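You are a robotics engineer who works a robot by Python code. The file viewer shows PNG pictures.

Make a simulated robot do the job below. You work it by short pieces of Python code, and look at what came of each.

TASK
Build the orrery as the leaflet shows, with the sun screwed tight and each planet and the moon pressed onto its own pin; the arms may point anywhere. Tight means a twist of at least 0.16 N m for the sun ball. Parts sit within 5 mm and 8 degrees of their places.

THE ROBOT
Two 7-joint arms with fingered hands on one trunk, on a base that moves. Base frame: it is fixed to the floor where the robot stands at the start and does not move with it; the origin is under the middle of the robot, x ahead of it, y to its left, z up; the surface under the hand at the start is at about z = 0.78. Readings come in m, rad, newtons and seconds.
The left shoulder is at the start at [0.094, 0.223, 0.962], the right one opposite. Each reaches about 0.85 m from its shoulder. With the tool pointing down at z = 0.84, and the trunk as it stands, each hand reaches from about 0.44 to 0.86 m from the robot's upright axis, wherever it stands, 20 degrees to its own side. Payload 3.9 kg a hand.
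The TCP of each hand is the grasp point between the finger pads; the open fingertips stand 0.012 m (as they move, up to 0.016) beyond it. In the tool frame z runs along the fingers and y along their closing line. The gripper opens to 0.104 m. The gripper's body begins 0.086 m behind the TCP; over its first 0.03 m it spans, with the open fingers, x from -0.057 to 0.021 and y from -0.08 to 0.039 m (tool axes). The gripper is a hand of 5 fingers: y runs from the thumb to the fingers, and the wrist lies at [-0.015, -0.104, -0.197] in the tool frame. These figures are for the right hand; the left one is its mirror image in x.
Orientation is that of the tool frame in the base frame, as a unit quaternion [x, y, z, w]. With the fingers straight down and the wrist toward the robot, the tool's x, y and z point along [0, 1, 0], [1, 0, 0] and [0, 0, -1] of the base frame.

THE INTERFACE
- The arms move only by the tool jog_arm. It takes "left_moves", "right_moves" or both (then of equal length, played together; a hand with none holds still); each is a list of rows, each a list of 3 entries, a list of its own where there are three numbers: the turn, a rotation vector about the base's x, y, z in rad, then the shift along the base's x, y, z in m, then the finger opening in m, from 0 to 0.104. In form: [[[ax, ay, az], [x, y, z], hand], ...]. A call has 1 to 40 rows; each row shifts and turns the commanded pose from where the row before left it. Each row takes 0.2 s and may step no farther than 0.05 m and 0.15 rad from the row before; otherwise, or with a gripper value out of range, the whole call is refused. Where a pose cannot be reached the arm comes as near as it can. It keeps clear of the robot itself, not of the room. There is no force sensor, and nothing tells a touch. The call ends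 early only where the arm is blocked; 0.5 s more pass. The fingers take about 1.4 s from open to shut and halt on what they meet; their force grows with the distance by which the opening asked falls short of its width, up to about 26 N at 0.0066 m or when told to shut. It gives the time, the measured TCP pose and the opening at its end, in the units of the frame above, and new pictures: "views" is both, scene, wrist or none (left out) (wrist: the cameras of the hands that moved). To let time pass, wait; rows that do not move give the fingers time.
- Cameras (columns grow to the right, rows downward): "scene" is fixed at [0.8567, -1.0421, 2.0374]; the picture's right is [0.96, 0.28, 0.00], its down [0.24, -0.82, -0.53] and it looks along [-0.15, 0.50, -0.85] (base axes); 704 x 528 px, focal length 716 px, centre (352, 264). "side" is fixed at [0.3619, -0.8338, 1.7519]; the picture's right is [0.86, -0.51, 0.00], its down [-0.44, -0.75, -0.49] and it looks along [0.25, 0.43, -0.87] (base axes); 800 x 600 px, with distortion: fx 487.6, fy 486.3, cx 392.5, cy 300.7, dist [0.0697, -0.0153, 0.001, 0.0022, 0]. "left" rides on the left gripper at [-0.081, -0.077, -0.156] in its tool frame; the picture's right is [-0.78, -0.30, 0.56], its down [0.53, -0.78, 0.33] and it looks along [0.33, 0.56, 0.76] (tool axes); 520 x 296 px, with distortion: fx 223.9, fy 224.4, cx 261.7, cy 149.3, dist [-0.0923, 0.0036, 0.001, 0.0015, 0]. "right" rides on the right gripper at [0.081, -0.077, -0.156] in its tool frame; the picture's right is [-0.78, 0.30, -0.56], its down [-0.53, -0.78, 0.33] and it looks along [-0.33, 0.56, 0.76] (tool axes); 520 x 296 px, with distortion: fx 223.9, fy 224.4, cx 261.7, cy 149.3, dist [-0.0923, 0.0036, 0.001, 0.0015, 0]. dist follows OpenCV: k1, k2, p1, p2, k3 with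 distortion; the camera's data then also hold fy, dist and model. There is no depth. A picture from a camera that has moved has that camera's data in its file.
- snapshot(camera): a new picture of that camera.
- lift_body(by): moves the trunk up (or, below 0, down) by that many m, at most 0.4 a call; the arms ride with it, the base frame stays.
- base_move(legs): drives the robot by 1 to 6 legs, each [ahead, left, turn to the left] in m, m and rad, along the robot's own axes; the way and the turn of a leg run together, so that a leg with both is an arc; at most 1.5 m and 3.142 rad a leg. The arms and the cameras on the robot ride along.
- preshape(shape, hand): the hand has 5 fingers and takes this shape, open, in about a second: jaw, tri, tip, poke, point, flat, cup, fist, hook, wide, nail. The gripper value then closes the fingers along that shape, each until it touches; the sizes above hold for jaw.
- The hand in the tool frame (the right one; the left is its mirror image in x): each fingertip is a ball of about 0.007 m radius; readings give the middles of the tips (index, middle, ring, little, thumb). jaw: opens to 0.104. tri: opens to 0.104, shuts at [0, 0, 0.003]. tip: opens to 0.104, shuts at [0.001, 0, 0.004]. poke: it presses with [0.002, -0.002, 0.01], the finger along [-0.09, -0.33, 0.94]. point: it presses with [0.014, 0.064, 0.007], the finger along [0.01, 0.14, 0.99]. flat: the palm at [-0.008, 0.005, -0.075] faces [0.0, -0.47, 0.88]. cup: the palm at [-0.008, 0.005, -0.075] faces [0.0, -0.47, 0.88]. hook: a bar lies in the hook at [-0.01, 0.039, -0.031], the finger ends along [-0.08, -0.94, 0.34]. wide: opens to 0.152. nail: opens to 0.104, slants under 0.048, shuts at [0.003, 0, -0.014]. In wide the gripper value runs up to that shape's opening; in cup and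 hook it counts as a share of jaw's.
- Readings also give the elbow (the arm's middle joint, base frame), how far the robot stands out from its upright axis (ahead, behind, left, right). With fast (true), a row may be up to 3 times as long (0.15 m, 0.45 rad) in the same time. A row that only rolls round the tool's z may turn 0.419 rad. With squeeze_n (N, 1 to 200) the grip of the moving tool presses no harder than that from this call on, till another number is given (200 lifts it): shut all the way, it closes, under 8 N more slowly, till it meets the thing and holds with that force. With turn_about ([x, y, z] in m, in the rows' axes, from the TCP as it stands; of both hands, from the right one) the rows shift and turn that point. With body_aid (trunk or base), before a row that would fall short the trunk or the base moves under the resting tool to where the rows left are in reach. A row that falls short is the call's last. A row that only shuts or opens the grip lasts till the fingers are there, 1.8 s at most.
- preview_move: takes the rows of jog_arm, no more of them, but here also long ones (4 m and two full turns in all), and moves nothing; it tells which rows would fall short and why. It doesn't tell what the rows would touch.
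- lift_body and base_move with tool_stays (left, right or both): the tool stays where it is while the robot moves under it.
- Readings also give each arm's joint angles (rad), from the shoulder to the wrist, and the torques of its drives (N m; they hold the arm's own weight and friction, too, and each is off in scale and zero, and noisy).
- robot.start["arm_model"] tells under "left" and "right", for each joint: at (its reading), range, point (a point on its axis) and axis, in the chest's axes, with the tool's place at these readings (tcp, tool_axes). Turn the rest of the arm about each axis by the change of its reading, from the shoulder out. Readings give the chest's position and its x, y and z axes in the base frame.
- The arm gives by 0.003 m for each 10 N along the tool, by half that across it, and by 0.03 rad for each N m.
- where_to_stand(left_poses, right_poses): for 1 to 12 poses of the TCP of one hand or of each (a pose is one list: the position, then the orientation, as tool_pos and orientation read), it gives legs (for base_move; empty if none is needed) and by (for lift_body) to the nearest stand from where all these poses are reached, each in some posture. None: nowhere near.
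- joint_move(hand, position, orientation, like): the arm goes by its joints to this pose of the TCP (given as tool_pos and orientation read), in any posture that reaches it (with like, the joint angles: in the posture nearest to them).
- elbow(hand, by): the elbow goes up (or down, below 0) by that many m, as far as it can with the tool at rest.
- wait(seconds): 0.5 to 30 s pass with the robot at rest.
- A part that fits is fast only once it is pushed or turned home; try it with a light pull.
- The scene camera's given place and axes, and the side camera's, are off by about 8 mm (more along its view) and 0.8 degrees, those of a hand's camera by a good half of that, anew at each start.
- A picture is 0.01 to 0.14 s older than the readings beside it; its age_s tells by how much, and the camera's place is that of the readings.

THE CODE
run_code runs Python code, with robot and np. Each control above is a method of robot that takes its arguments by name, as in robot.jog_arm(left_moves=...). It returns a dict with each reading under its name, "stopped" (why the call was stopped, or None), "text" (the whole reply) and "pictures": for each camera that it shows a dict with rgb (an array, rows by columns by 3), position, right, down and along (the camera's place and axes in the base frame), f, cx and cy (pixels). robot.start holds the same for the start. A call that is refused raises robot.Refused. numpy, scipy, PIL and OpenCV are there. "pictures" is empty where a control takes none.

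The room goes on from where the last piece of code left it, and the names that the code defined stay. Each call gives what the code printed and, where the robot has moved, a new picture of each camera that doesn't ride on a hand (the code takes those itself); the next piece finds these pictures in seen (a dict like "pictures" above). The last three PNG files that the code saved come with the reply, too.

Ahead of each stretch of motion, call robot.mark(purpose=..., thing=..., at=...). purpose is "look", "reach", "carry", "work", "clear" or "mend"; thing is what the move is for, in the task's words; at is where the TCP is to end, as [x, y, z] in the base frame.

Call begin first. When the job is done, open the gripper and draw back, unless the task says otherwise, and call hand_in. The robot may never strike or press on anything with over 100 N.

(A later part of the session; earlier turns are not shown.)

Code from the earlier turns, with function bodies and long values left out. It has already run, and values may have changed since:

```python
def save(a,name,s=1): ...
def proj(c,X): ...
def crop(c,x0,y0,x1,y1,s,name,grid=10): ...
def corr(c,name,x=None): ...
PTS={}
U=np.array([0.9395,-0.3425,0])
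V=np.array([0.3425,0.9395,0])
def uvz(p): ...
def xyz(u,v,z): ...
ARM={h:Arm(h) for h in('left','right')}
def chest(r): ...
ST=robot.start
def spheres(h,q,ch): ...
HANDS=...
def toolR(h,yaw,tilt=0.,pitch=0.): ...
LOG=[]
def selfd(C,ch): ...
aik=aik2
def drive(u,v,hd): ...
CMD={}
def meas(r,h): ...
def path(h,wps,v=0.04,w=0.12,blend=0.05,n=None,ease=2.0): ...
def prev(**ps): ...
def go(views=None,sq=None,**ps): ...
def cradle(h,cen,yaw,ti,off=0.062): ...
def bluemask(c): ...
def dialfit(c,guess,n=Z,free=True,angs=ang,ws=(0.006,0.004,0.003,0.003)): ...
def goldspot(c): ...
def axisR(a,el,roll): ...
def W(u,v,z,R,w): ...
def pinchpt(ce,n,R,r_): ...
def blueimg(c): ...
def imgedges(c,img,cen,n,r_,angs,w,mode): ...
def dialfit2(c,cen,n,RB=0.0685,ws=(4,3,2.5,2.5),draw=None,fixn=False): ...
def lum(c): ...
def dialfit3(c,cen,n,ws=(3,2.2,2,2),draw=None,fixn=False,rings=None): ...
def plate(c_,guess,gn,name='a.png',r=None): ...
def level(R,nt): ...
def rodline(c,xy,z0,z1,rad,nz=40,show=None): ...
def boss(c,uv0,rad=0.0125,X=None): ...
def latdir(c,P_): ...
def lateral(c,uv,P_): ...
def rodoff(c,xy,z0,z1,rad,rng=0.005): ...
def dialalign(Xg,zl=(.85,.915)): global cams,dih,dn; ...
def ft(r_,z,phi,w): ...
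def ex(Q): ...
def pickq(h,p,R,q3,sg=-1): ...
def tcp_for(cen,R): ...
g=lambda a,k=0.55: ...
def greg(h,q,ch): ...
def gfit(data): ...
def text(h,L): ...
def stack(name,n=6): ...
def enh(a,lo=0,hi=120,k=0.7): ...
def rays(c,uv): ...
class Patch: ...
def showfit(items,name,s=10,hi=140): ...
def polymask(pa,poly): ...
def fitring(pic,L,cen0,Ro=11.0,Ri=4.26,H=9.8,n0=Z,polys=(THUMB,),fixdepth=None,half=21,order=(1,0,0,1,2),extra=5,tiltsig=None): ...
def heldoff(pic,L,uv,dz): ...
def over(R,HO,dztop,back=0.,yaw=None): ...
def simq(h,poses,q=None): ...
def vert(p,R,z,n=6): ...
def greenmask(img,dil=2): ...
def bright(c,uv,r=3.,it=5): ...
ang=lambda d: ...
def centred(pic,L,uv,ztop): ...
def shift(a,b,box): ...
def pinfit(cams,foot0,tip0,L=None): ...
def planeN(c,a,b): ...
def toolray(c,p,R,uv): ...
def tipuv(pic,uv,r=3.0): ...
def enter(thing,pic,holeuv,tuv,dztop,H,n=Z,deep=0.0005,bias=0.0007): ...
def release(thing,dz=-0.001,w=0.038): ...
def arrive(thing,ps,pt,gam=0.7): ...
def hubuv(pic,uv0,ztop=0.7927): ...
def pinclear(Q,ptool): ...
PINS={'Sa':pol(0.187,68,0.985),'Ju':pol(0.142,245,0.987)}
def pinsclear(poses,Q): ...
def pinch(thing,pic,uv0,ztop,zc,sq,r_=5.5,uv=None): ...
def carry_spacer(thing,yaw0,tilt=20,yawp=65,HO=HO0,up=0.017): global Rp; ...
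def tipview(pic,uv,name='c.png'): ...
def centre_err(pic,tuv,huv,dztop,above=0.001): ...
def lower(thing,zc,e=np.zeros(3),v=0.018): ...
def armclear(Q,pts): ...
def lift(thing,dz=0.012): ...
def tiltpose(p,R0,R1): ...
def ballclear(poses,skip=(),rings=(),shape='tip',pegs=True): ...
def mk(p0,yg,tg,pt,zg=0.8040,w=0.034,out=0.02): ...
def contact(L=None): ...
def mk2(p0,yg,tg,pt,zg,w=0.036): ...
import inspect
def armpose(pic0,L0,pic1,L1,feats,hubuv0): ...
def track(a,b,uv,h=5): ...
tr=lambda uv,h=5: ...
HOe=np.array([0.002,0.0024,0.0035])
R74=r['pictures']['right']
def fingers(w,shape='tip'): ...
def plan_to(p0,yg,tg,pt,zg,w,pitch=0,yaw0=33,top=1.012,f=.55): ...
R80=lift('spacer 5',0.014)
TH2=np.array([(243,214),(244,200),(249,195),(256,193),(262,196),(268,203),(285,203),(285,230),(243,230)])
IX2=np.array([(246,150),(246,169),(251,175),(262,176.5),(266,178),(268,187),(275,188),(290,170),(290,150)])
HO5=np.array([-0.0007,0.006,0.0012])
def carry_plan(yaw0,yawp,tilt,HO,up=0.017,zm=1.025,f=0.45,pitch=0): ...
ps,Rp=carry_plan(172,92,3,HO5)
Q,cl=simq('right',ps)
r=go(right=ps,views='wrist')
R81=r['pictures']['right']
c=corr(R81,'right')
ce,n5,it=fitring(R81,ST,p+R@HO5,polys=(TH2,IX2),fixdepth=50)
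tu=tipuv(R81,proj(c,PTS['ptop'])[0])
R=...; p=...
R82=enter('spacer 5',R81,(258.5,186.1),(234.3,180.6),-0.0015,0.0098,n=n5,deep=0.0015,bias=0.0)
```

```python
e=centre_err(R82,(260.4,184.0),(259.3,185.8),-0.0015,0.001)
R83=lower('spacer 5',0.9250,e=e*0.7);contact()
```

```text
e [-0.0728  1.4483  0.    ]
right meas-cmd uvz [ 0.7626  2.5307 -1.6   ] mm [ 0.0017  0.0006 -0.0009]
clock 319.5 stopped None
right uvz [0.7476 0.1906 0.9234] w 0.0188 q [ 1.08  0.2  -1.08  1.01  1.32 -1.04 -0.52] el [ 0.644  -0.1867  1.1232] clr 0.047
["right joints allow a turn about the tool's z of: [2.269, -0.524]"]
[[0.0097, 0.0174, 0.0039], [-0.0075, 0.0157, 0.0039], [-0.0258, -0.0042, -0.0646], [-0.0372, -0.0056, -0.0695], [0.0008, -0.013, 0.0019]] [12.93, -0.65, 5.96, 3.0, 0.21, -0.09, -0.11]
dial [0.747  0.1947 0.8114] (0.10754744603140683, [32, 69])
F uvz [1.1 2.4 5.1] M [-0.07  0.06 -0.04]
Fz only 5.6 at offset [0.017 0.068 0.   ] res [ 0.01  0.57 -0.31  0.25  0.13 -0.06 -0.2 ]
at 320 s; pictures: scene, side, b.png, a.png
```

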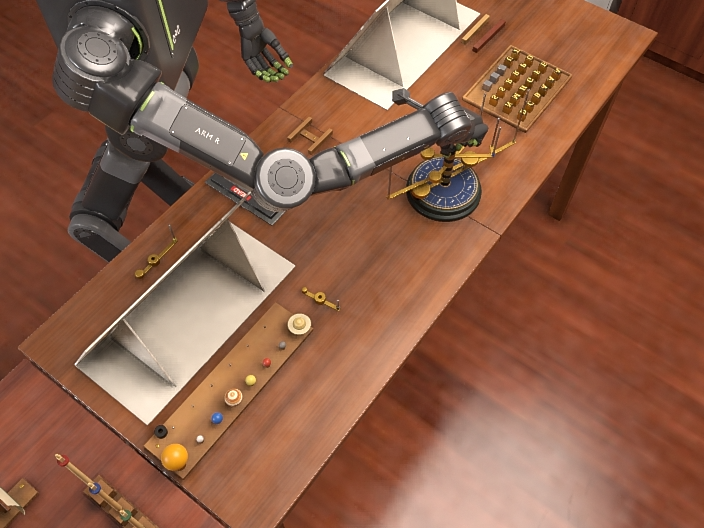

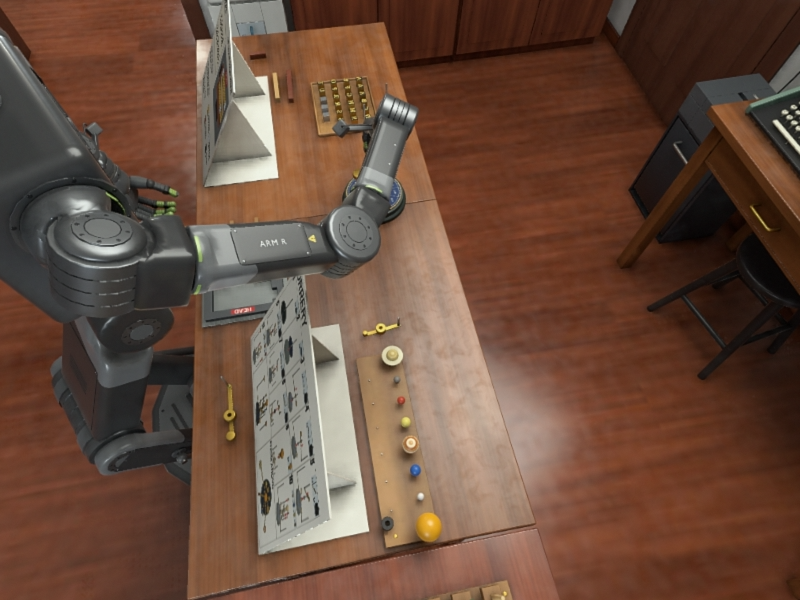

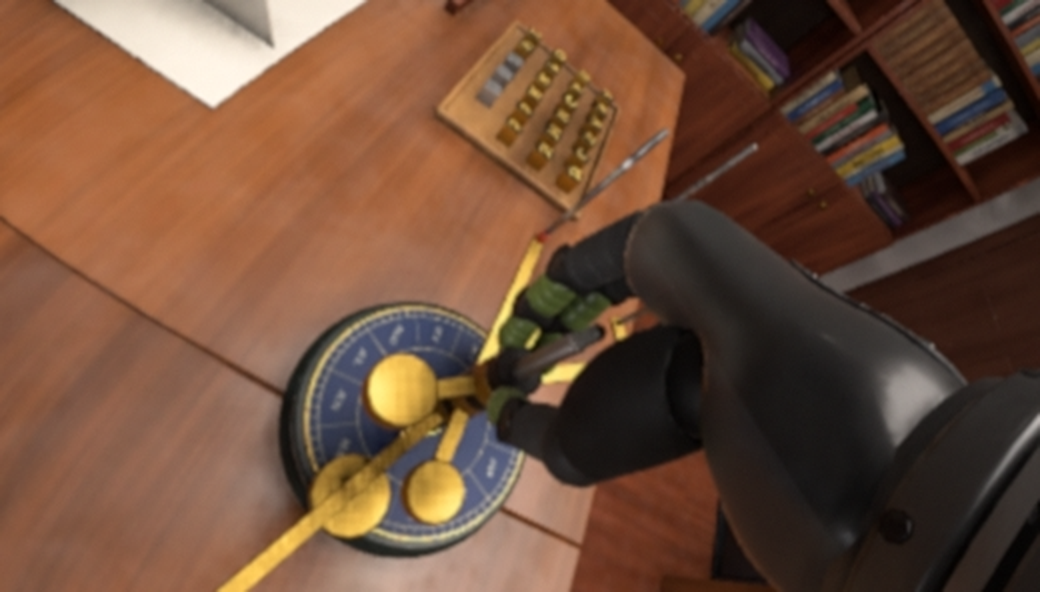

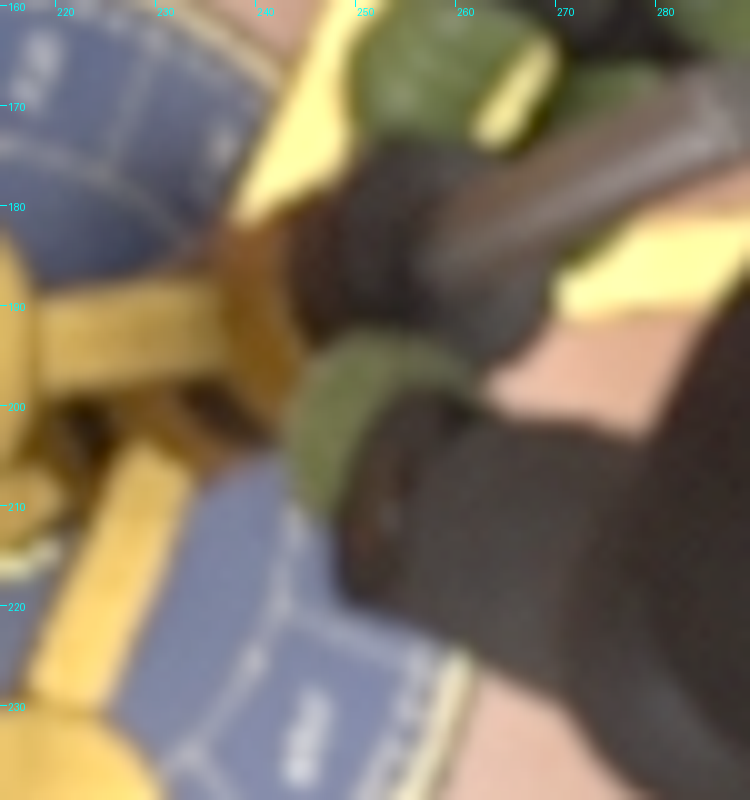

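```python
hV=PTS['hVe'].copy();hV[2]=0.7927;print(uvz(hV),uvz(PTS['tVe']),ang(PTS['tVe']-hV))
print(HANDS)
for yg,tg,pg_ in((90,0,0),(90,-8,0),(90,-15,0),(90,-8,-10),(90,-8,10),(-90,0,0),(-90,10,0),(60,0,0),(30,0,0)):
    Rg=toolR('right',yg,tg,pg_);p=tcp_for(hV,Rg);p[2]=0.795
    o=aik('right',p,Rg,chest(ST))
    if o is None: print(yg,tg,'unreach');continue
    m=(o['cl']>-0.005)&(o['sd']>0)
    Qm=o['Q'][m];print(yg,tg,pg_,m.sum())
    for i in np.where(m)[0][::max(1,m.sum()//8)]: print('   ',o['Q'][i].round(2),'c%d sd%d'%(o['cl'][i]*1000,o['sd'][i]*1000),uvz(o['EL'][i]).round(2))
```

```text
[ 0.3716 -0.3138  0.7927] [ 0.3713 -0.2521  0.8417] 90.24355201765486
[[-0.015 -0.071 -0.153  0.045]
 [-0.015 -0.045 -0.118  0.04 ]
 [-0.017 -0.01  -0.09   0.042]
 [-0.017  0.02  -0.06   0.04 ]
 [ 0.081 -0.077 -0.156  0.028]
 [ 0.04  -0.077 -0.156  0.02 ]
 [ 0.    -0.04  -0.05   0.018]]
90 0 0 18
    [-1.11 -0.01  0.54  2.23  1.19 -1.28 -1.77] c17 sd88 [ 0.11 -0.41  1.11]
    [-1.01 -0.16  0.66  2.23  1.13 -1.46 -1.85] c17 sd50 [ 0.1  -0.36  1.08]
    [-0.88 -0.3   0.79  2.23  1.05 -1.63 -1.94] c17 sd10 [ 0.11 -0.31  1.06]
    [-0.1   1.5  -1.62  2.23 -1.32 -0.42  1.61] c17 sd114 [ 0.51 -0.57  1.23]
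    [-1.11 -0.01  0.54  2.23 -1.95  1.28  1.37] c17 sd88 [ 0.11 -0.41  1.11]
    [-1.01 -0.16  0.66  2.23 -2.02  1.46  1.29] c17 sd50 [ 0.1  -0.36  1.08]
    [-0.88 -0.3   0.79  2.23 -2.09  1.63  1.2 ] c17 sd10 [ 0.11 -0.31  1.06]
    [-0.1   1.5  -1.62  2.23  1.82  0.42 -1.53] c17 sd114 [ 0.51 -0.57  1.23]
    [ 2.14  1.69  2.47  2.23 -1.3  -0.33  1.54] c17 sd114 [ 0.48 -0.58  1.23]
90 -8 0 18
    [-1.1  -0.19  0.62  2.23  1.19 -1.29 -2.01] c26 sd56 [ 0.09 -0.36  1.11]
    [-0.98 -0.33  0.76  2.23  1.13 -1.47 -2.08] c26 sd19 [ 0.09 -0.31  1.09]
    [ 0.46  1.42 -2.31  2.23 -1.32 -0.7   1.51] c26 sd108 [ 0.52 -0.55  1.21]
    [-0.86  1.43 -0.9   2.23 -1.33 -0.51  1.43] c26 sd108 [ 0.47 -0.58  1.22]
    [-1.05 -0.26  0.69  2.23 -1.98  1.38  1.1 ] c26 sd38 [ 0.09 -0.34  1.1 ]
    [-0.91 -0.39  0.84  2.23 -2.05  1.55  1.01] c26 sd1 [ 0.1  -0.29  1.07]
    [-0.17  1.46 -1.63  2.23  1.81  0.61 -1.67] c26 sd108 [ 0.5  -0.57  1.22]
    [ 2.97  1.69  1.51  2.23 -1.33 -0.61  1.47] c26 sd108 [ 0.5  -0.57  1.22]
    [ 2.97  1.69  1.51  2.23  1.81  0.61 -1.67] c26 sd108 [ 0.5  -0.57  1.22]
90 -15 0 20
    [-1.13 -0.28  0.65  2.22  1.25 -1.23 -2.2 ] c33 sd41 [ 0.07 -0.34  1.12]
    [ 0.56  1.31 -2.53  2.22 -1.33 -0.96  1.44] c33 sd103 [ 0.54 -0.53  1.18]
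    [-0.18  1.41 -1.7   2.22 -1.37 -0.77  1.38] c33 sd103 [ 0.49 -0.57  1.2 ]
    [-1.06  1.34 -0.73  2.22 -1.41 -0.58  1.32] c33 sd103 [ 0.44 -0.59  1.22]
    [-1.07 -0.35  0.72  2.22 -1.92  1.32  0.91] c33 sd26 [ 0.08 -0.31  1.11]
    [ 0.28  1.37 -2.21  2.22  1.79  0.87 -1.73] c33 sd103 [ 0.52 -0.55  1.19]
    [-0.71  1.39 -1.13  2.22  1.75  0.68 -1.79] c33 sd103 [ 0.47 -0.58  1.21]
    [ 2.96  1.74  1.45  2.22 -1.37 -0.77  1.38] c33 sd103 [ 0.49 -0.57  1.2 ]
    [ 2.08  1.81  2.41  2.22 -1.41 -0.58  1.32] c33 sd103 [ 0.44 -0.59  1.22]
    [ 2.43  1.75  2.02  2.22  1.75  0.68 -1.79] c33 sd103 [ 0.47 -0.58  1.21]
90 -8 -10 20
    [-1.11 -0.07  0.63  2.1   1.46 -1.3  -2.1 ] c27 sd86 [ 0.1  -0.4   1.11]
    [-1.   -0.21  0.76  2.1   1.37 -1.49 -2.13] c27 sd50 [ 0.1  -0.35  1.09]
    [-0.87 -0.33  0.91  2.1   1.28 -1.67 -2.18] c27 sd12 [ 0.11 -0.3   1.06]
    [-0.42  1.45 -1.39  2.1  -1.84 -0.63  1.94] c27 sd115 [ 0.49 -0.57  1.22]
    [-1.11 -0.07  0.63  2.1  -1.68  1.3   1.04] c27 sd86 [ 0.1  -0.4   1.11]
    [-1.   -0.21  0.76  2.1  -1.77  1.49  1.01] c27 sd50 [ 0.1  -0.35  1.09]
    [-0.87 -0.33  0.91  2.1  -1.87  1.67  0.96] c27 sd12 [ 0.11 -0.3   1.06]
    [-0.42  1.45 -1.39  2.1   1.3   0.63 -1.2 ] c27 sd115 [ 0.49 -0.57  1.22]
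    [ 2.72  1.69  1.75  2.1  -1.84 -0.63  1.94] c27 sd115 [ 0.49 -0.57  1.22]
    [ 2.72  1.69  1.75  2.1   1.3   0.63 -1.2 ] c27 sd115 [ 0.49 -0.57  1.22]
90 -8 10 20
    [-1.14 -0.22  0.51  2.33  0.92 -1.19 -1.86] c23 sd36 [ 0.08 -0.35  1.12]
    [-1.03 -0.37  0.64  2.33  0.89 -1.35 -1.98] c23 sd4 [ 0.08 -0.3   1.1 ]
    [ 0.19  1.4  -1.97  2.33 -0.87 -0.75  1.08] c23 sd98 [ 0.51 -0.56  1.2 ]
    [-0.86  1.37 -0.84  2.33 -0.76 -0.61  0.87] c23 sd98 [ 0.46 -0.58  1.21]
    [-1.14 -0.22  0.51  2.33 -2.22  1.19  1.28] c23 sd36 [ 0.08 -0.35  1.12]
    [-1.03 -0.37  0.64  2.33 -2.25  1.35  1.16] c23 sd4 [ 0.08 -0.3   1.1 ]
    [ 0.19  1.4  -1.97  2.33  2.27  0.75 -2.06] c23 sd98 [ 0.51 -0.56  1.2 ]
    [-0.86  1.37 -0.84  2.33  2.38  0.61 -2.28] c23 sd98 [ 0.46 -0.58  1.21]
    [ 2.75  1.73  1.79  2.33 -0.82 -0.68  0.98] c23 sd98 [ 0.49 -0.57  1.21]
    [ 2.75  1.73  1.79  2.33  2.32  0.68 -2.16] c23 sd98 [ 0.49 -0.57  1.21]
-90 0 0 0
-90 10 0 0
60 0 0 18
    [-1.14 -0.29  0.63  2.24  1.21 -1.1  -1.61] c10 sd38 [ 0.07 -0.33  1.12]
    [ 0.56  1.29 -2.53  2.24 -1.21 -1.07  1.93] c10 sd78 [ 0.54 -0.53  1.18]
    [-0.14  1.4  -1.75  2.24 -1.24 -0.89  1.85] c10 sd78 [ 0.5  -0.56  1.2 ]
    [-1.02  1.34 -0.77  2.24 -1.26 -0.71  1.77] c10 sd78 [ 0.44 -0.59  1.21]
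    [-1.08 -0.36  0.7   2.24 -1.96  1.19  1.5 ] c10 sd23 [ 0.07 -0.31  1.11]
    [ 0.3   1.36 -2.23  2.24  1.91  0.98 -1.25] c10 sd78 [ 0.52 -0.55  1.19]
    [-0.65  1.39 -1.19  2.24  1.89  0.8  -1.33] c10 sd78 [ 0.47 -0.58  1.21]
    [ 2.49  1.75  1.96  2.24 -1.26 -0.8   1.81] c10 sd78 [ 0.47 -0.58  1.21]
    [ 2.49  1.75  1.96  2.24  1.89  0.8  -1.33] c10 sd78 [ 0.47 -0.58  1.21]
30 0 0 26
    [ 0.38  1.11 -2.45  2.26 -1.   -1.55  2.2 ] c9 sd38 [ 0.53 -0.51  1.12]
    [-0.26  1.25 -1.7   2.26 -1.09 -1.3   2.06] c9 sd38 [ 0.47 -0.56  1.15]
    [-1.    1.16 -0.84  2.26 -1.15 -1.03  1.92] c9 sd38 [ 0.39 -0.59  1.18]
    [ 0.22  1.18 -2.25  2.26  2.11  1.47 -0.99] c9 sd38 [ 0.51 -0.53  1.13]
    [-0.55  1.25 -1.37  2.26  2.03  1.21 -1.13] c9 sd38 [ 0.45 -0.57  1.16]
    [-1.15  1.09 -0.66  2.26  1.98  0.94 -1.27] c9 sd38 [ 0.37 -0.59  1.19]
    [ 2.34  1.93  2.06  2.26 -1.13 -1.12  1.96] c9 sd38 [ 0.42 -0.58  1.17]
    [ 2.88  1.89  1.45  2.26  2.05  1.3  -1.09] c9 sd38 [ 0.47 -0.56  1.15]
    [ 2.14  1.98  2.3   2.26  1.99  1.03 -1.22] c9 sd38 [ 0.39 -0.59  1.18]
at 320 s; pictures: none, as the robot has not moved
```

```python
def selfclear(Q):
    ch=chest(ST);out=[]
    for q in Q:
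        C,r_=spheres('right',q,ch);out.append((selfd(C[5:],ch)-r_[5:]).min())
    return np.array(out)
p0=CMD['right'][0].copy()
def planV(tg=-6,pitch=0,a=(0.56,0.04,0.99),b=(0.41,-0.13,0.90),w=0.031):
    Rg=toolR('right',90,tg,pitch);pg=tcp_for(hV,Rg);pg[2]=0.7985
    return path('right',[(np.r_[p0[:2],0.995],None,0.036),(np.r_[p0[:2],1.022]+xyz(-0.04,-0.01,0),None,None),(xyz(0.65,0.12,1.02),None,None),(xyz(*a),Rg,None),(xyz(*b),Rg,None),(pg+xyz(-0.004,0.005,.085),Rg,w),(pg+[0,0,.03],None,None),(pg+[0,0,.008],None,None)],v=0.036,w=0.14,blend=0.04)+[(pg,Rg,w)]
ps=planV();Q,cl=simq('right',ps)
for x,q,c_,s_,pc in zip(ps,Q,cl,selfclear(Q),pinsclear(ps,Q)): print(uvz(x[0]).round(3),q.round(2),round(c_,3),round(s_,3),round(pc,3))
prev(right=ps)
```

```text
[0.747 0.188 0.942] [ 1.09  0.22 -1.08  1.04  1.32 -1.07 -0.5 ] 0.052 0.217 -0.004
[0.745 0.188 0.978] [ 1.14  0.24 -1.07  1.1   1.33 -1.12 -0.44] 0.065 0.223 0.011
[0.732 0.184 1.004] [ 1.16  0.27 -1.07  1.21  1.32 -1.16 -0.35] 0.072 0.227 0.024
[0.709 0.175 1.017] [ 1.15  0.32 -1.07  1.35  1.3  -1.19 -0.25] 0.072 0.228 0.044
[0.682 0.153 1.021] [ 1.12  0.4  -1.08  1.53  1.27 -1.2  -0.14] 0.068 0.229 0.054
[0.657 0.128 1.019] [ 1.08  0.47 -1.08  1.7   1.24 -1.21 -0.05] 0.062 0.228 0.039
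[0.632 0.105 1.014] [ 1.04  0.54 -1.09  1.86  1.17 -1.21  0.05] 0.057 0.216 0.045
[0.607 0.082 1.006] [ 1.    0.6  -1.12  2.02  1.07 -1.21  0.15] 0.051 0.177 0.06
[0.582 0.06  0.997] [ 0.95  0.65 -1.15  2.16  0.96 -1.23  0.24] 0.045 0.138 0.072
[0.559 0.037 0.988] [ 0.9   0.69 -1.18  2.29  0.83 -1.25  0.32] 0.037 0.101 0.09
[0.536 0.013 0.976] [ 0.84  0.75 -1.2   2.39  0.76 -1.25  0.37] 0.026 0.07 0.109
[ 0.515 -0.011  0.963] [ 0.76  0.81 -1.23  2.47  0.67 -1.24  0.4 ] 0.013 0.04 0.132
[ 0.494 -0.035  0.95 ] [ 0.56  0.81 -1.12  2.47  0.63 -1.24  0.29] -0.221 0.028 0.142
[ 0.473 -0.059  0.938] [ 0.28  0.79 -0.93  2.47  0.58 -1.25  0.12] -0.392 0.012 0.16
[ 0.451 -0.083  0.925] [-0.    0.77 -0.77  2.47  0.52 -1.19 -0.04] -0.482 -0.012 0.184
[ 0.43  -0.107  0.912] [-0.22  0.84 -0.72  2.47  0.43 -1.01 -0.09] -0.557 -0.028 0.218
[ 0.413 -0.134  0.902] [-0.33  1.03 -0.8   2.47  0.24 -0.75  0.06] -0.598 -0.009 0.258
[ 0.402 -0.165  0.897] [-0.38  1.23 -0.95  2.47 -0.14 -0.55  0.41] -0.59 0.023 0.299
[ 0.394 -0.199  0.894] [-0.56  1.38 -0.92  2.47 -0.58 -0.46  0.81] -0.522 0.047 0.337
[ 0.386 -0.232  0.891] [-0.89  1.5  -0.74  2.47 -0.99 -0.48  1.18] -0.404 0.063 0.371
[ 0.378 -0.266  0.887] [-1.13  1.63 -0.66  2.47 -1.27 -0.61  1.44] -0.251 0.071 0.401
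[ 0.371 -0.297  0.879] [-1.13  1.7  -0.76  2.47 -1.36 -0.71  1.51] -0.046 0.08 0.423
[ 0.37  -0.31   0.858] [-1.13  1.66 -0.75  2.43 -1.34 -0.68  1.49] 0.057 0.093 0.43
[ 0.372 -0.313  0.822] [-1.1   1.52 -0.68  2.32 -1.33 -0.53  1.47] 0.037 0.103 0.43
[ 0.372 -0.313  0.806] [-1.08  1.45 -0.66  2.27 -1.32 -0.47  1.45] 0.03 0.107 0.43
[ 0.372 -0.313  0.798] [-1.06  1.42 -0.66  2.24 -1.32 -0.44  1.44] 0.024 0.109 0.43
right hand would fall short: row 13, 14, 15, 16, 17, 18, 19, 20, 21, 22 (row 13: joint 4 at its end (1 is at the shoulder); short by 0.015 m and 0.0 rad; another posture of the arm reaches the last pose; with body_aid the robot looks for a place from which the rows are in reach)
right fingertips at the last pose, as now bent (base frame): [[0.241, -0.402, 0.792], [0.256, -0.409, 0.793], [0.259, -0.431, 0.864], [0.269, -0.436, 0.87], [0.238, -0.433, 0.794]]
at 320 s; pictures: scene, side
```

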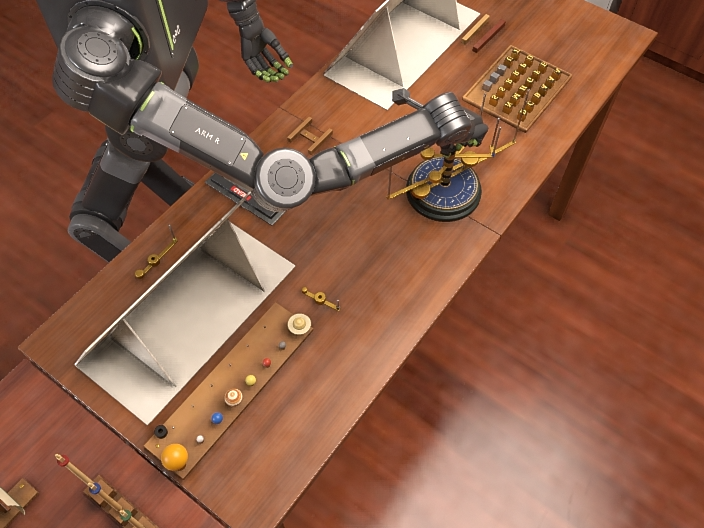

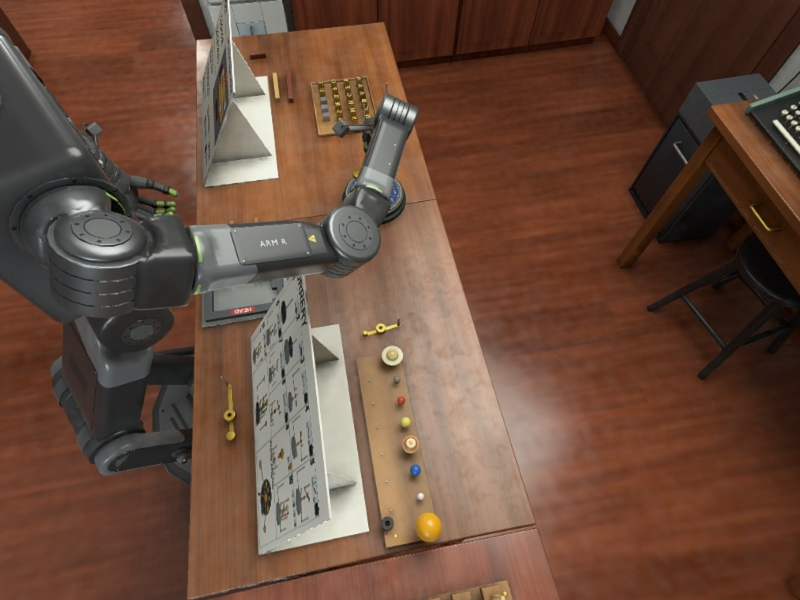

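```python
def planV(tg=-6,pitch=0,a=(0.70,-0.12,1.07),b=(0.57,-0.38,1.10),c_=(0.46,-0.42,1.03),d=(0.385,-0.345,0.89),w=0.031,ya=90,yb=90):
    Rg=toolR('right',90,tg,pitch);pg=tcp_for(hV,Rg);pg[2]=0.7985
    return path('right',[(np.r_[p0[:2],0.995],None,0.036),(np.r_[p0[:2],1.025]+xyz(-0.003,-0.04,0),None,None),(xyz(*a),toolR('right',ya,0),None),(xyz(*b),toolR('right',yb,tg,pitch),None),(xyz(*c_),Rg,None),(xyz(*d),Rg,w),(pg+[0,0,.04],None,None),(pg+[0,0,.008],None,None)],v=0.042,w=0.14,blend=0.06)+[(pg,Rg,w)]
ps=planV();Q,cl=simq('right',ps)
def elb(q): return ARM['right'].fk(q,chest(ST))[2][3]
for x,q,c_,s_,pc in zip(ps,Q,cl,selfclear(Q),pinsclear(ps,Q)): print(uvz(x[0]).round(3),q.round(2),round(c_,3),round(s_,3),round(pc,3),uvz(elb(q)).round(2))
prev(right=ps)
```

```text
[0.747 0.188 0.945] [ 1.1   0.22 -1.08  1.05  1.33 -1.07 -0.49] 0.053 0.217 -0.002 [ 0.64 -0.19  1.13]
[0.747 0.184 0.986] [ 1.15  0.25 -1.06  1.12  1.34 -1.14 -0.43] 0.068 0.225 0.009 [ 0.65 -0.19  1.15]
[0.745 0.165 1.012] [ 1.16  0.32 -1.05  1.23  1.35 -1.19 -0.38] 0.076 0.233 0.022 [ 0.66 -0.21  1.16]
[0.741 0.134 1.025] [ 1.15  0.42 -1.03  1.36  1.36 -1.22 -0.33] 0.077 0.24 0.044 [ 0.66 -0.25  1.16]
[0.734 0.088 1.035] [ 1.11  0.56 -1.    1.55  1.38 -1.24 -0.29] 0.076 0.251 0.058 [ 0.67 -0.29  1.16]
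[0.727 0.048 1.042] [ 1.08  0.68 -0.97  1.68  1.41 -1.25 -0.27] 0.076 0.259 0.057 [ 0.66 -0.33  1.16]
[0.721 0.009 1.048] [ 1.04  0.79 -0.93  1.79  1.45 -1.25 -0.26] 0.078 0.252 0.066 [ 0.65 -0.37  1.16]
[ 0.715 -0.031  1.055] [ 1.    0.92 -0.89  1.89  1.5  -1.24 -0.27] 0.082 0.232 0.091 [ 0.64 -0.41  1.17]
[ 0.708 -0.07   1.062] [ 0.96  1.05 -0.85  1.98  1.57 -1.22 -0.31] 0.086 0.218 0.124 [ 0.62 -0.45  1.18]
[ 0.699 -0.109  1.068] [ 0.9   1.19 -0.8   2.05  1.64 -1.19 -0.35] 0.096 0.207 0.159 [ 0.6  -0.49  1.2 ]
[ 0.686 -0.146  1.073] [ 0.83  1.35 -0.76  2.13  1.73 -1.12 -0.42] 0.119 0.197 0.194 [ 0.57 -0.52  1.23]
[ 0.669 -0.183  1.077] [ 0.76  1.55 -0.74  2.21  1.85 -1.   -0.52] 0.106 0.191 0.23 [ 0.53 -0.55  1.27]
[ 0.651 -0.219  1.081] [ 0.71  1.77 -0.78  2.27  2.02 -0.87 -0.7 ] 0.095 0.191 0.267 [ 0.49 -0.57  1.32]
[ 0.633 -0.255  1.086] [ 0.75  1.96 -0.9   2.31  2.2  -0.8  -0.93] 0.086 0.199 0.304 [ 0.44 -0.58  1.36]
[ 0.615 -0.291  1.09 ] [ 0.84  2.11 -1.05  2.34  2.33 -0.8  -1.14] 0.079 0.214 0.341 [ 0.4  -0.58  1.38]
[ 0.597 -0.327  1.094] [ 0.94  2.24 -1.18  2.34  2.41 -0.86 -1.31] 0.075 0.223 0.378 [ 0.35 -0.58  1.39]
[ 0.576 -0.359  1.094] [ 1.02  2.36 -1.29  2.33  2.45 -0.93 -1.46] 0.07 0.224 0.411 [ 0.31 -0.58  1.39]
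[ 0.551 -0.382  1.085] [ 1.08  2.46 -1.41  2.34  2.45 -0.97 -1.58] 0.06 0.222 0.436 [ 0.27 -0.57  1.39]
[ 0.52  -0.398  1.068] [ 1.2   2.46 -1.52  2.34  2.28 -1.02 -1.49] -0.241 0.227 0.442 [ 0.26 -0.58  1.36]
[ 0.489 -0.408  1.047] [ 0.63  2.46 -1.63  2.33  2.84 -0.71 -2.28] -0.278 0.214 0.455 [ 0.33 -0.54  1.47]
[ 0.462 -0.409  1.022] [ 0.65  2.54 -1.79  2.4   2.84 -0.67 -2.44] -0.417 0.196 0.471 [ 0.31 -0.53  1.48]
[ 0.44  -0.399  0.992] [ 0.69  2.51 -1.94  2.44  2.79 -0.55 -2.51] 0.064 0.176 0.469 [ 0.31 -0.54  1.46]
[ 0.423 -0.383  0.96 ] [ 0.75  2.41 -2.09  2.47  2.74 -0.4  -2.56] 0.062 0.153 0.459 [ 0.32 -0.56  1.44]
[ 0.404 -0.364  0.925] [ 0.85  2.3  -2.29  2.47  2.71 -0.24 -2.62] 0.061 0.128 0.452 [ 0.33 -0.58  1.4 ]
[ 0.387 -0.344  0.89 ] [ 1.03  2.19 -2.54  2.44  2.68 -0.09 -2.67] 0.058 0.111 0.445 [ 0.34 -0.59  1.35]
[ 0.378 -0.328  0.862] [ 1.04  2.05 -2.54  2.43  2.84 -0.01 -2.76] -0.394 0.109 0.432 [ 0.38 -0.6   1.33]
[ 0.372 -0.313  0.825] [ 0.71  1.53 -2.53  2.33  1.81  0.61 -1.64] 0.039 0.102 0.43 [ 0.51 -0.56  1.24]
[ 0.372 -0.313  0.806] [ 0.69  1.45 -2.53  2.27  1.82  0.67 -1.6 ] 0.03 0.107 0.43 [ 0.53 -0.55  1.22]
[ 0.372 -0.313  0.798] [ 0.68  1.41 -2.53  2.24  1.82  0.69 -1.59] 0.026 0.109 0.43 [ 0.53 -0.55  1.21]
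every row is in reach
right fingertips at the last pose, as now bent (base frame): [[0.24, -0.402, 0.792], [0.256, -0.409, 0.793], [0.258, -0.431, 0.864], [0.268, -0.436, 0.87], [0.237, -0.433, 0.794]]
at 320 s; pictures: scene, side
```

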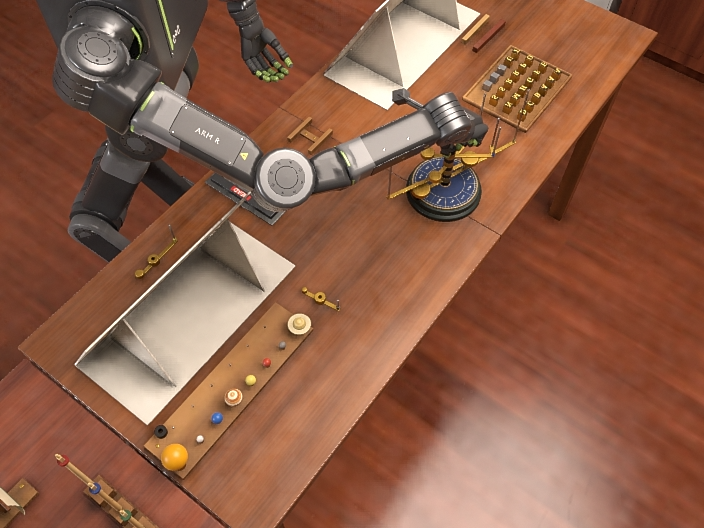

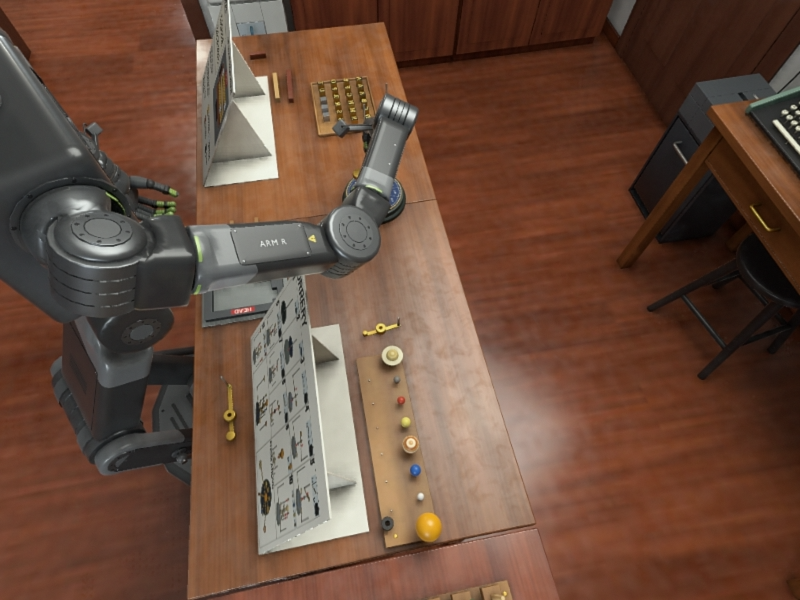

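```python
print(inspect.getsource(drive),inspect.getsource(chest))
import copy
ST0=ST;CM0=copy.deepcopy(CMD)
up=path('right',[(np.r_[p0[:2],0.995],None,0.036),(np.r_[p0[:2],1.015]+xyz(-0.03,-0.01,0),None,None)],v=0.04,w=0.14,blend=0.02)
Qu,clu=simq('right',up);print([uvz(x[0]).round(3) for x in up],pinsclear(up,Qu).round(3))
def planV(tg=-3,w=0.031):
    Rg=toolR('right',90,tg);pg=tcp_for(hV,Rg);pg[2]=0.7985
    return path('right',[(xyz(0.42,-0.03,0.96),Rg,None),(xyz(0.372,-0.20,0.915),Rg,None),(pg+xyz(-0.003,0.0,.09),Rg,w),(pg+[0,0,.03],None,None),(pg+[0,0,.008],None,None)],v=0.04,w=0.14,blend=0.035)+[(pg,Rg,w)]
for d in(0.16,0.2,0.24):
    ST=dict(ST0);ST['chest position']=(np.array(ST0['chest position'])-d*U).tolist();ST['right_joint angles']=Qu[-1].tolist();CMD['right']=[up[-1][0]-d*U,up[-1][1],0.036]
    ps=planV();Q,cl=simq('right',ps);print('d',d)
    for x,q,c_,s_ in list(zip(ps,Q,cl,selfclear(Q)))[::2]: print(uvz(x[0]).round(3),q.round(2),round(c_,3),round(s_,3),uvz(elb(q)).round(2))
ST=ST0;CMD.update(CM0)
```

```text
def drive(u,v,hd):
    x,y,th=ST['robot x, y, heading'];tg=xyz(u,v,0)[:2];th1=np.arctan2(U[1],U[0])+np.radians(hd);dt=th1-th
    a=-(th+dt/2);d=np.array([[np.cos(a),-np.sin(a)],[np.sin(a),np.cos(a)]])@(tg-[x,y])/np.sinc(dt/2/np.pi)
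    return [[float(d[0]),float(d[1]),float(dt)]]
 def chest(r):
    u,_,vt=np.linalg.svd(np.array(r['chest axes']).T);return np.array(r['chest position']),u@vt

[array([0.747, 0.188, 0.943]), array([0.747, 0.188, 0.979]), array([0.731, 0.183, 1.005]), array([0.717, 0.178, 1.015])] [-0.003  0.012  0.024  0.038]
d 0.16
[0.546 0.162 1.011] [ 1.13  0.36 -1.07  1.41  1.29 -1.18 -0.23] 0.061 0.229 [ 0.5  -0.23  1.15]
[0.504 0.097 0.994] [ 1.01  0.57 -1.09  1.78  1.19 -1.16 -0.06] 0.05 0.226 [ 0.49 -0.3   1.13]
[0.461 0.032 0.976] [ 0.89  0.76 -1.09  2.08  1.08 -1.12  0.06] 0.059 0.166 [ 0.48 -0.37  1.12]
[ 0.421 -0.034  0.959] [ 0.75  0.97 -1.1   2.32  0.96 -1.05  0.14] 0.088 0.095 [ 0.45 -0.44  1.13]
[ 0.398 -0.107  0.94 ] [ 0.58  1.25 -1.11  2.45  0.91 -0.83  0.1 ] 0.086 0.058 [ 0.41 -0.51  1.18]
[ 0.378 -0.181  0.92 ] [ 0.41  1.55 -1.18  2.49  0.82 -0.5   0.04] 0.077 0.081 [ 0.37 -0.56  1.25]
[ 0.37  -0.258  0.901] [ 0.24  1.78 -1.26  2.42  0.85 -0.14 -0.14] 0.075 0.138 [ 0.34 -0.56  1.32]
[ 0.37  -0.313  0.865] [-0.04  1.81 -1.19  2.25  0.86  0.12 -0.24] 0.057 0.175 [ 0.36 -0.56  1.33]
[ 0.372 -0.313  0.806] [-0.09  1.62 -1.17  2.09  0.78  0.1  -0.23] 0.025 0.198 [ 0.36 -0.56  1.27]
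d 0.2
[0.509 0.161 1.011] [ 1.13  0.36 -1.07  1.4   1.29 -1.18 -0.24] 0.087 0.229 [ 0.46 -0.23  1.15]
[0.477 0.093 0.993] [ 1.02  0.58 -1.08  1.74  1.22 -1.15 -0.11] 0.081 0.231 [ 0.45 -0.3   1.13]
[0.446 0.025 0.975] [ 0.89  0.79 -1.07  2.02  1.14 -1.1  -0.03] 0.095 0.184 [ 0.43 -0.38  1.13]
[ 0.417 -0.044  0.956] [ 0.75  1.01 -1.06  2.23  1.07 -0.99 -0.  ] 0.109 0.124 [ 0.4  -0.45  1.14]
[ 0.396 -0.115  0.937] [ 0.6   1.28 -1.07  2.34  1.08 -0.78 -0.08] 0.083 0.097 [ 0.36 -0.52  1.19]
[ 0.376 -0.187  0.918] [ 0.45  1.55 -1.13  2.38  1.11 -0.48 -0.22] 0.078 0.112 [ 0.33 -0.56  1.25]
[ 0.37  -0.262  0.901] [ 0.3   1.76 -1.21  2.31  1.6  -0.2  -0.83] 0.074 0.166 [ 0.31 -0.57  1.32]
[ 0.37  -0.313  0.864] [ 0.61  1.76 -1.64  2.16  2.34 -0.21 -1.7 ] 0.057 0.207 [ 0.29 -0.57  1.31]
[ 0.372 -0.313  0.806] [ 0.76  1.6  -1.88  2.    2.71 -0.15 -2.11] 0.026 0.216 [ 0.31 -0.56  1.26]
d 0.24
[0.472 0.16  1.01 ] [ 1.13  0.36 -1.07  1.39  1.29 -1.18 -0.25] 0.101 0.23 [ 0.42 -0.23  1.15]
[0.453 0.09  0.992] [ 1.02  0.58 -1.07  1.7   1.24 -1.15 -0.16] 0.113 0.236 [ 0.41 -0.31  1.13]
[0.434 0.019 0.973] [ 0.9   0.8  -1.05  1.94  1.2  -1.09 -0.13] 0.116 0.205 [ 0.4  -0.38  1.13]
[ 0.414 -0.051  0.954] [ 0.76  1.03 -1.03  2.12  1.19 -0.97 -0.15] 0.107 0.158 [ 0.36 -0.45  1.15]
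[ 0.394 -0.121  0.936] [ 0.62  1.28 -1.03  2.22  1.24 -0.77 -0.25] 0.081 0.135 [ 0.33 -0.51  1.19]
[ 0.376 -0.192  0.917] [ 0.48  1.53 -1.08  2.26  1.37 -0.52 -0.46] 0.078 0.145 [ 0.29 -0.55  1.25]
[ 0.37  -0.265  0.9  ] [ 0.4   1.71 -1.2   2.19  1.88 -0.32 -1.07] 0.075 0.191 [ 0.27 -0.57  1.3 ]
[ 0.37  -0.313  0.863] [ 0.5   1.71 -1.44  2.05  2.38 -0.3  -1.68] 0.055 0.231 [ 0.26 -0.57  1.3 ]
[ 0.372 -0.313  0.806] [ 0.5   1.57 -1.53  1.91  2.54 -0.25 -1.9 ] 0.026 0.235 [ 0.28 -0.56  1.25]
at 320 s; pictures: none, as the robot has not moved
```

```python
def planV(yg=90,tg=-3,w=0.031,pitch=0):
    Rg=toolR('right',yg,tg,pitch);pg=tcp_for(hV,Rg);pg[2]=0.7985
    return path('right',[(xyz(0.42,-0.03,0.96),None,None),(xyz(0.372,-0.20,0.915),Rg,None),(pg+xyz(-0.003,0.0,.09),Rg,w),(pg+[0,0,.03],None,None),(pg+[0,0,.008],None,None)],v=0.04,w=0.14,blend=0.035)+[(pg,Rg,w)]
for d,dv in((0.2,0),(0.25,0),(0.3,0),(0.22,-0.08),(0.22,0.08)):
  for yg in(70,90,110,130):
    off=-d*U+dv*V
    ST=dict(ST0);ST['chest position']=(np.array(ST0['chest position'])+off).tolist();ST['right_joint angles']=Qu[-1].tolist();CMD['right']=[up[-1][0]+off,up[-1][1],0.036]
    ps=planV(yg);Q,cl=simq('right',ps);print(d,dv,yg,len(ps),'cl %.3f self %.3f minq6 %.2f maxstep %.2f'%(cl.min(),selfclear(Q).min(),np.abs(Q[:,5]).min(),np.abs(np.diff(Q,axis=0)).max()),Q[-1].round(2))
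ST=ST0;CMD.update(copy.deepcopy(CM0))
# reach at the post for the matching yaws
for yp in(-25,-5,15):
    Rp=toolR('right',yp,0);Q,cl=simq('right',path('right',[(over(Rp,HOe,0.022,0.018),Rp,None),(over(Rp,HOe,-0.0384,0),Rp,None)],v=0.04,w=0.12,blend=0.001));print(yp,Q[-4:].round(2),cl[-4:].round(3))
```

```text
0.2 0 70 18 cl 0.016 self 0.077 minq6 0.09 maxstep 0.47 [ 1.3   1.6  -2.52  2.06 -1.1  -0.18  1.93]
0.2 0 90 18 cl 0.022 self 0.104 minq6 0.14 maxstep 0.64 [ 0.75  1.58 -1.89  1.98  2.82 -0.14 -2.23]
0.2 0 110 18 cl 0.028 self 0.124 minq6 0.43 maxstep 0.30 [ 0.34  1.54 -1.38  1.91  2.32 -0.43 -1.97]
0.2 0 130 18 cl 0.018 self 0.136 minq6 0.71 maxstep 0.26 [ 0.31  1.47 -1.24  1.85  2.1  -0.71 -2.01]
0.25 0 70 18 cl 0.016 self 0.120 minq6 0.01 maxstep 1.38 [ 1.43  1.55 -2.54  1.96  1.7   0.08 -0.79]
0.25 0 90 18 cl 0.021 self 0.150 minq6 0.27 maxstep 0.39 [ 0.42  1.53 -1.43  1.86  2.53 -0.27 -1.89]
0.25 0 110 18 cl 0.028 self 0.173 minq6 0.58 maxstep 0.23 [ 0.27  1.48 -1.18  1.77  2.28 -0.58 -1.91]
0.25 0 130 18 cl 0.018 self 0.186 minq6 0.88 maxstep 0.23 [ 0.3   1.4  -1.09  1.69  2.1  -0.88 -2.02]
0.3 0 70 17 cl 0.015 self 0.168 minq6 0.10 maxstep 0.51 [ 0.31  1.51 -1.27  1.82  2.39 -0.1  -1.46]
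0.3 0 90 17 cl 0.021 self 0.197 minq6 0.43 maxstep 0.32 [ 0.27  1.47 -1.14  1.71  2.38 -0.43 -1.72]
0.3 0 110 17 cl 0.028 self 0.222 minq6 0.76 maxstep 0.20 [ 0.25  1.39 -1.    1.6   2.22 -0.76 -1.86]
0.3 0 130 18 cl 0.018 self 0.230 minq6 1.05 maxstep 0.21 [ 0.33  1.3  -0.97  1.51  2.06 -1.05 -2.03]
0.22 -0.08 70 16 cl 0.016 self 0.071 minq6 0.30 maxstep 0.18 [ 0.13  1.41 -1.16  2.11  0.07 -0.3   0.8 ]
0.22 -0.08 90 16 cl 0.021 self 0.097 minq6 0.23 maxstep 0.19 [ 0.3   1.41 -1.26  2.02  1.31 -0.23 -0.66]
0.22 -0.08 110 16 cl 0.028 self 0.130 minq6 0.50 maxstep 0.21 [ 0.34  1.36 -1.2   1.93  1.81 -0.5  -1.39]
0.22 -0.08 130 16 cl 0.012 self 0.158 minq6 0.80 maxstep 0.22 [ 0.4   1.29 -1.16  1.85  1.85 -0.8  -1.67]
0.22 0.08 70 20 cl 0.015 self 0.137 minq6 0.06 maxstep 0.34 [ 0.5   1.67 -1.78  1.88  0.84  0.29 -0.01]
0.22 0.08 90 20 cl 0.021 self 0.152 minq6 0.30 maxstep 0.42 [ 1.32  1.7  -2.43  1.79  2.83 -0.42 -2.32]
0.22 0.08 110 20 cl 0.028 self 0.158 minq6 0.58 maxstep 0.32 [ 0.44  1.61 -1.54  1.71  2.68 -0.61 -2.39]
0.22 0.08 130 20 cl 0.025 self 0.162 minq6 0.82 maxstep 0.29 [ 0.29  1.55 -1.29  1.67  2.37 -0.82 -2.37]
-25 [[ 1.12 -0.07 -1.09  1.16  0.28 -1.92  1.66]
 [ 1.13 -0.11 -1.08  1.08  0.26 -1.96  1.73]
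 [ 1.1  -0.15 -1.1   0.96  0.24 -1.85  1.74]
 [ 1.09 -0.18 -1.11  0.88  0.23 -1.79  1.75]] [0.048 0.055 0.051 0.053]
-5 [[ 1.11  0.07 -1.13  1.34  0.35 -1.75  1.42]
 [ 1.11  0.03 -1.12  1.29  0.33 -1.81  1.49]
 [ 1.07 -0.01 -1.15  1.19  0.3  -1.72  1.51]
 [ 1.06 -0.03 -1.17  1.13  0.28 -1.67  1.52]] [0.043 0.043 0.03  0.025]
15 [[ 1.11  0.18 -1.14  1.43  0.47 -1.54  1.14]
 [ 1.11  0.15 -1.14  1.4   0.43 -1.61  1.23]
 [ 1.07  0.12 -1.18  1.33  0.39 -1.53  1.25]
 [ 1.05  0.1  -1.2   1.28  0.37 -1.49  1.26]] [0.053 0.051 0.034 0.026]
at 320 s; pictures: none, as the robot has not moved
```

```python
p0,R84=release('spacer 5',dz=0,w=0.036)
c=corr(R84,'right');print(proj(c,[PTS['ptop'],np.r_[PTS['ptop'][:2],0.9228]]))
crop(enh(R84['rgb'].astype(float),0,220),215,140,320,240,9,'a.png')
up=path('right',[(np.r_[p0[:2],0.995],None,0.036),(np.r_[p0[:2],1.015]+xyz(-0.03,-0.01,0),None,None)],v=0.04,w=0.14,blend=0.02)
robot.mark(purpose='clear',thing='spacer 5',at=up[-1][0].tolist())
r=go(right=up,views='wrist');R85=r['pictures']['right'];save(R85['rgb'],'b.png',2)
print(ST['robot x, y, heading'],uvz(np.r_[ST['robot x, y, heading'][:2],0]))
```

```text
right meas-cmd uvz [ 0.2517  0.4286 -3.1   ] mm [ 0.0017  0.0006 -0.0009]
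clock 321.0 stopped None
right uvz [0.7471 0.1885 0.9219] w 0.0364 q [ 1.07  0.21 -1.09  1.01  1.32 -1.04 -0.52] el [ 0.6419 -0.1856  1.1222] clr 0.046
["right joints allow a turn about the tool's z of: [2.269, -0.524]"]
[[301.7026 165.9667]
 [259.9533 185.8738]]
right meas-cmd uvz [-1.3772 -0.0374 -0.5   ] mm [-0.0003  0.0003 -0.0028]
clock 322.4 stopped None
right uvz [0.7155 0.178  1.0145] w 0.0364 q [ 1.16  0.3  -1.08  1.32  1.31 -1.18 -0.26] el [ 0.6623 -0.2113  1.156 ] clr 0.074
["right joints allow a turn about the tool's z of: [2.618, -1.047]"]
[0.2055, -0.1668, 0.137] [ 0.2502 -0.0863  0.    ]
at 322 s; pictures: scene, side, a.png, b.png
```

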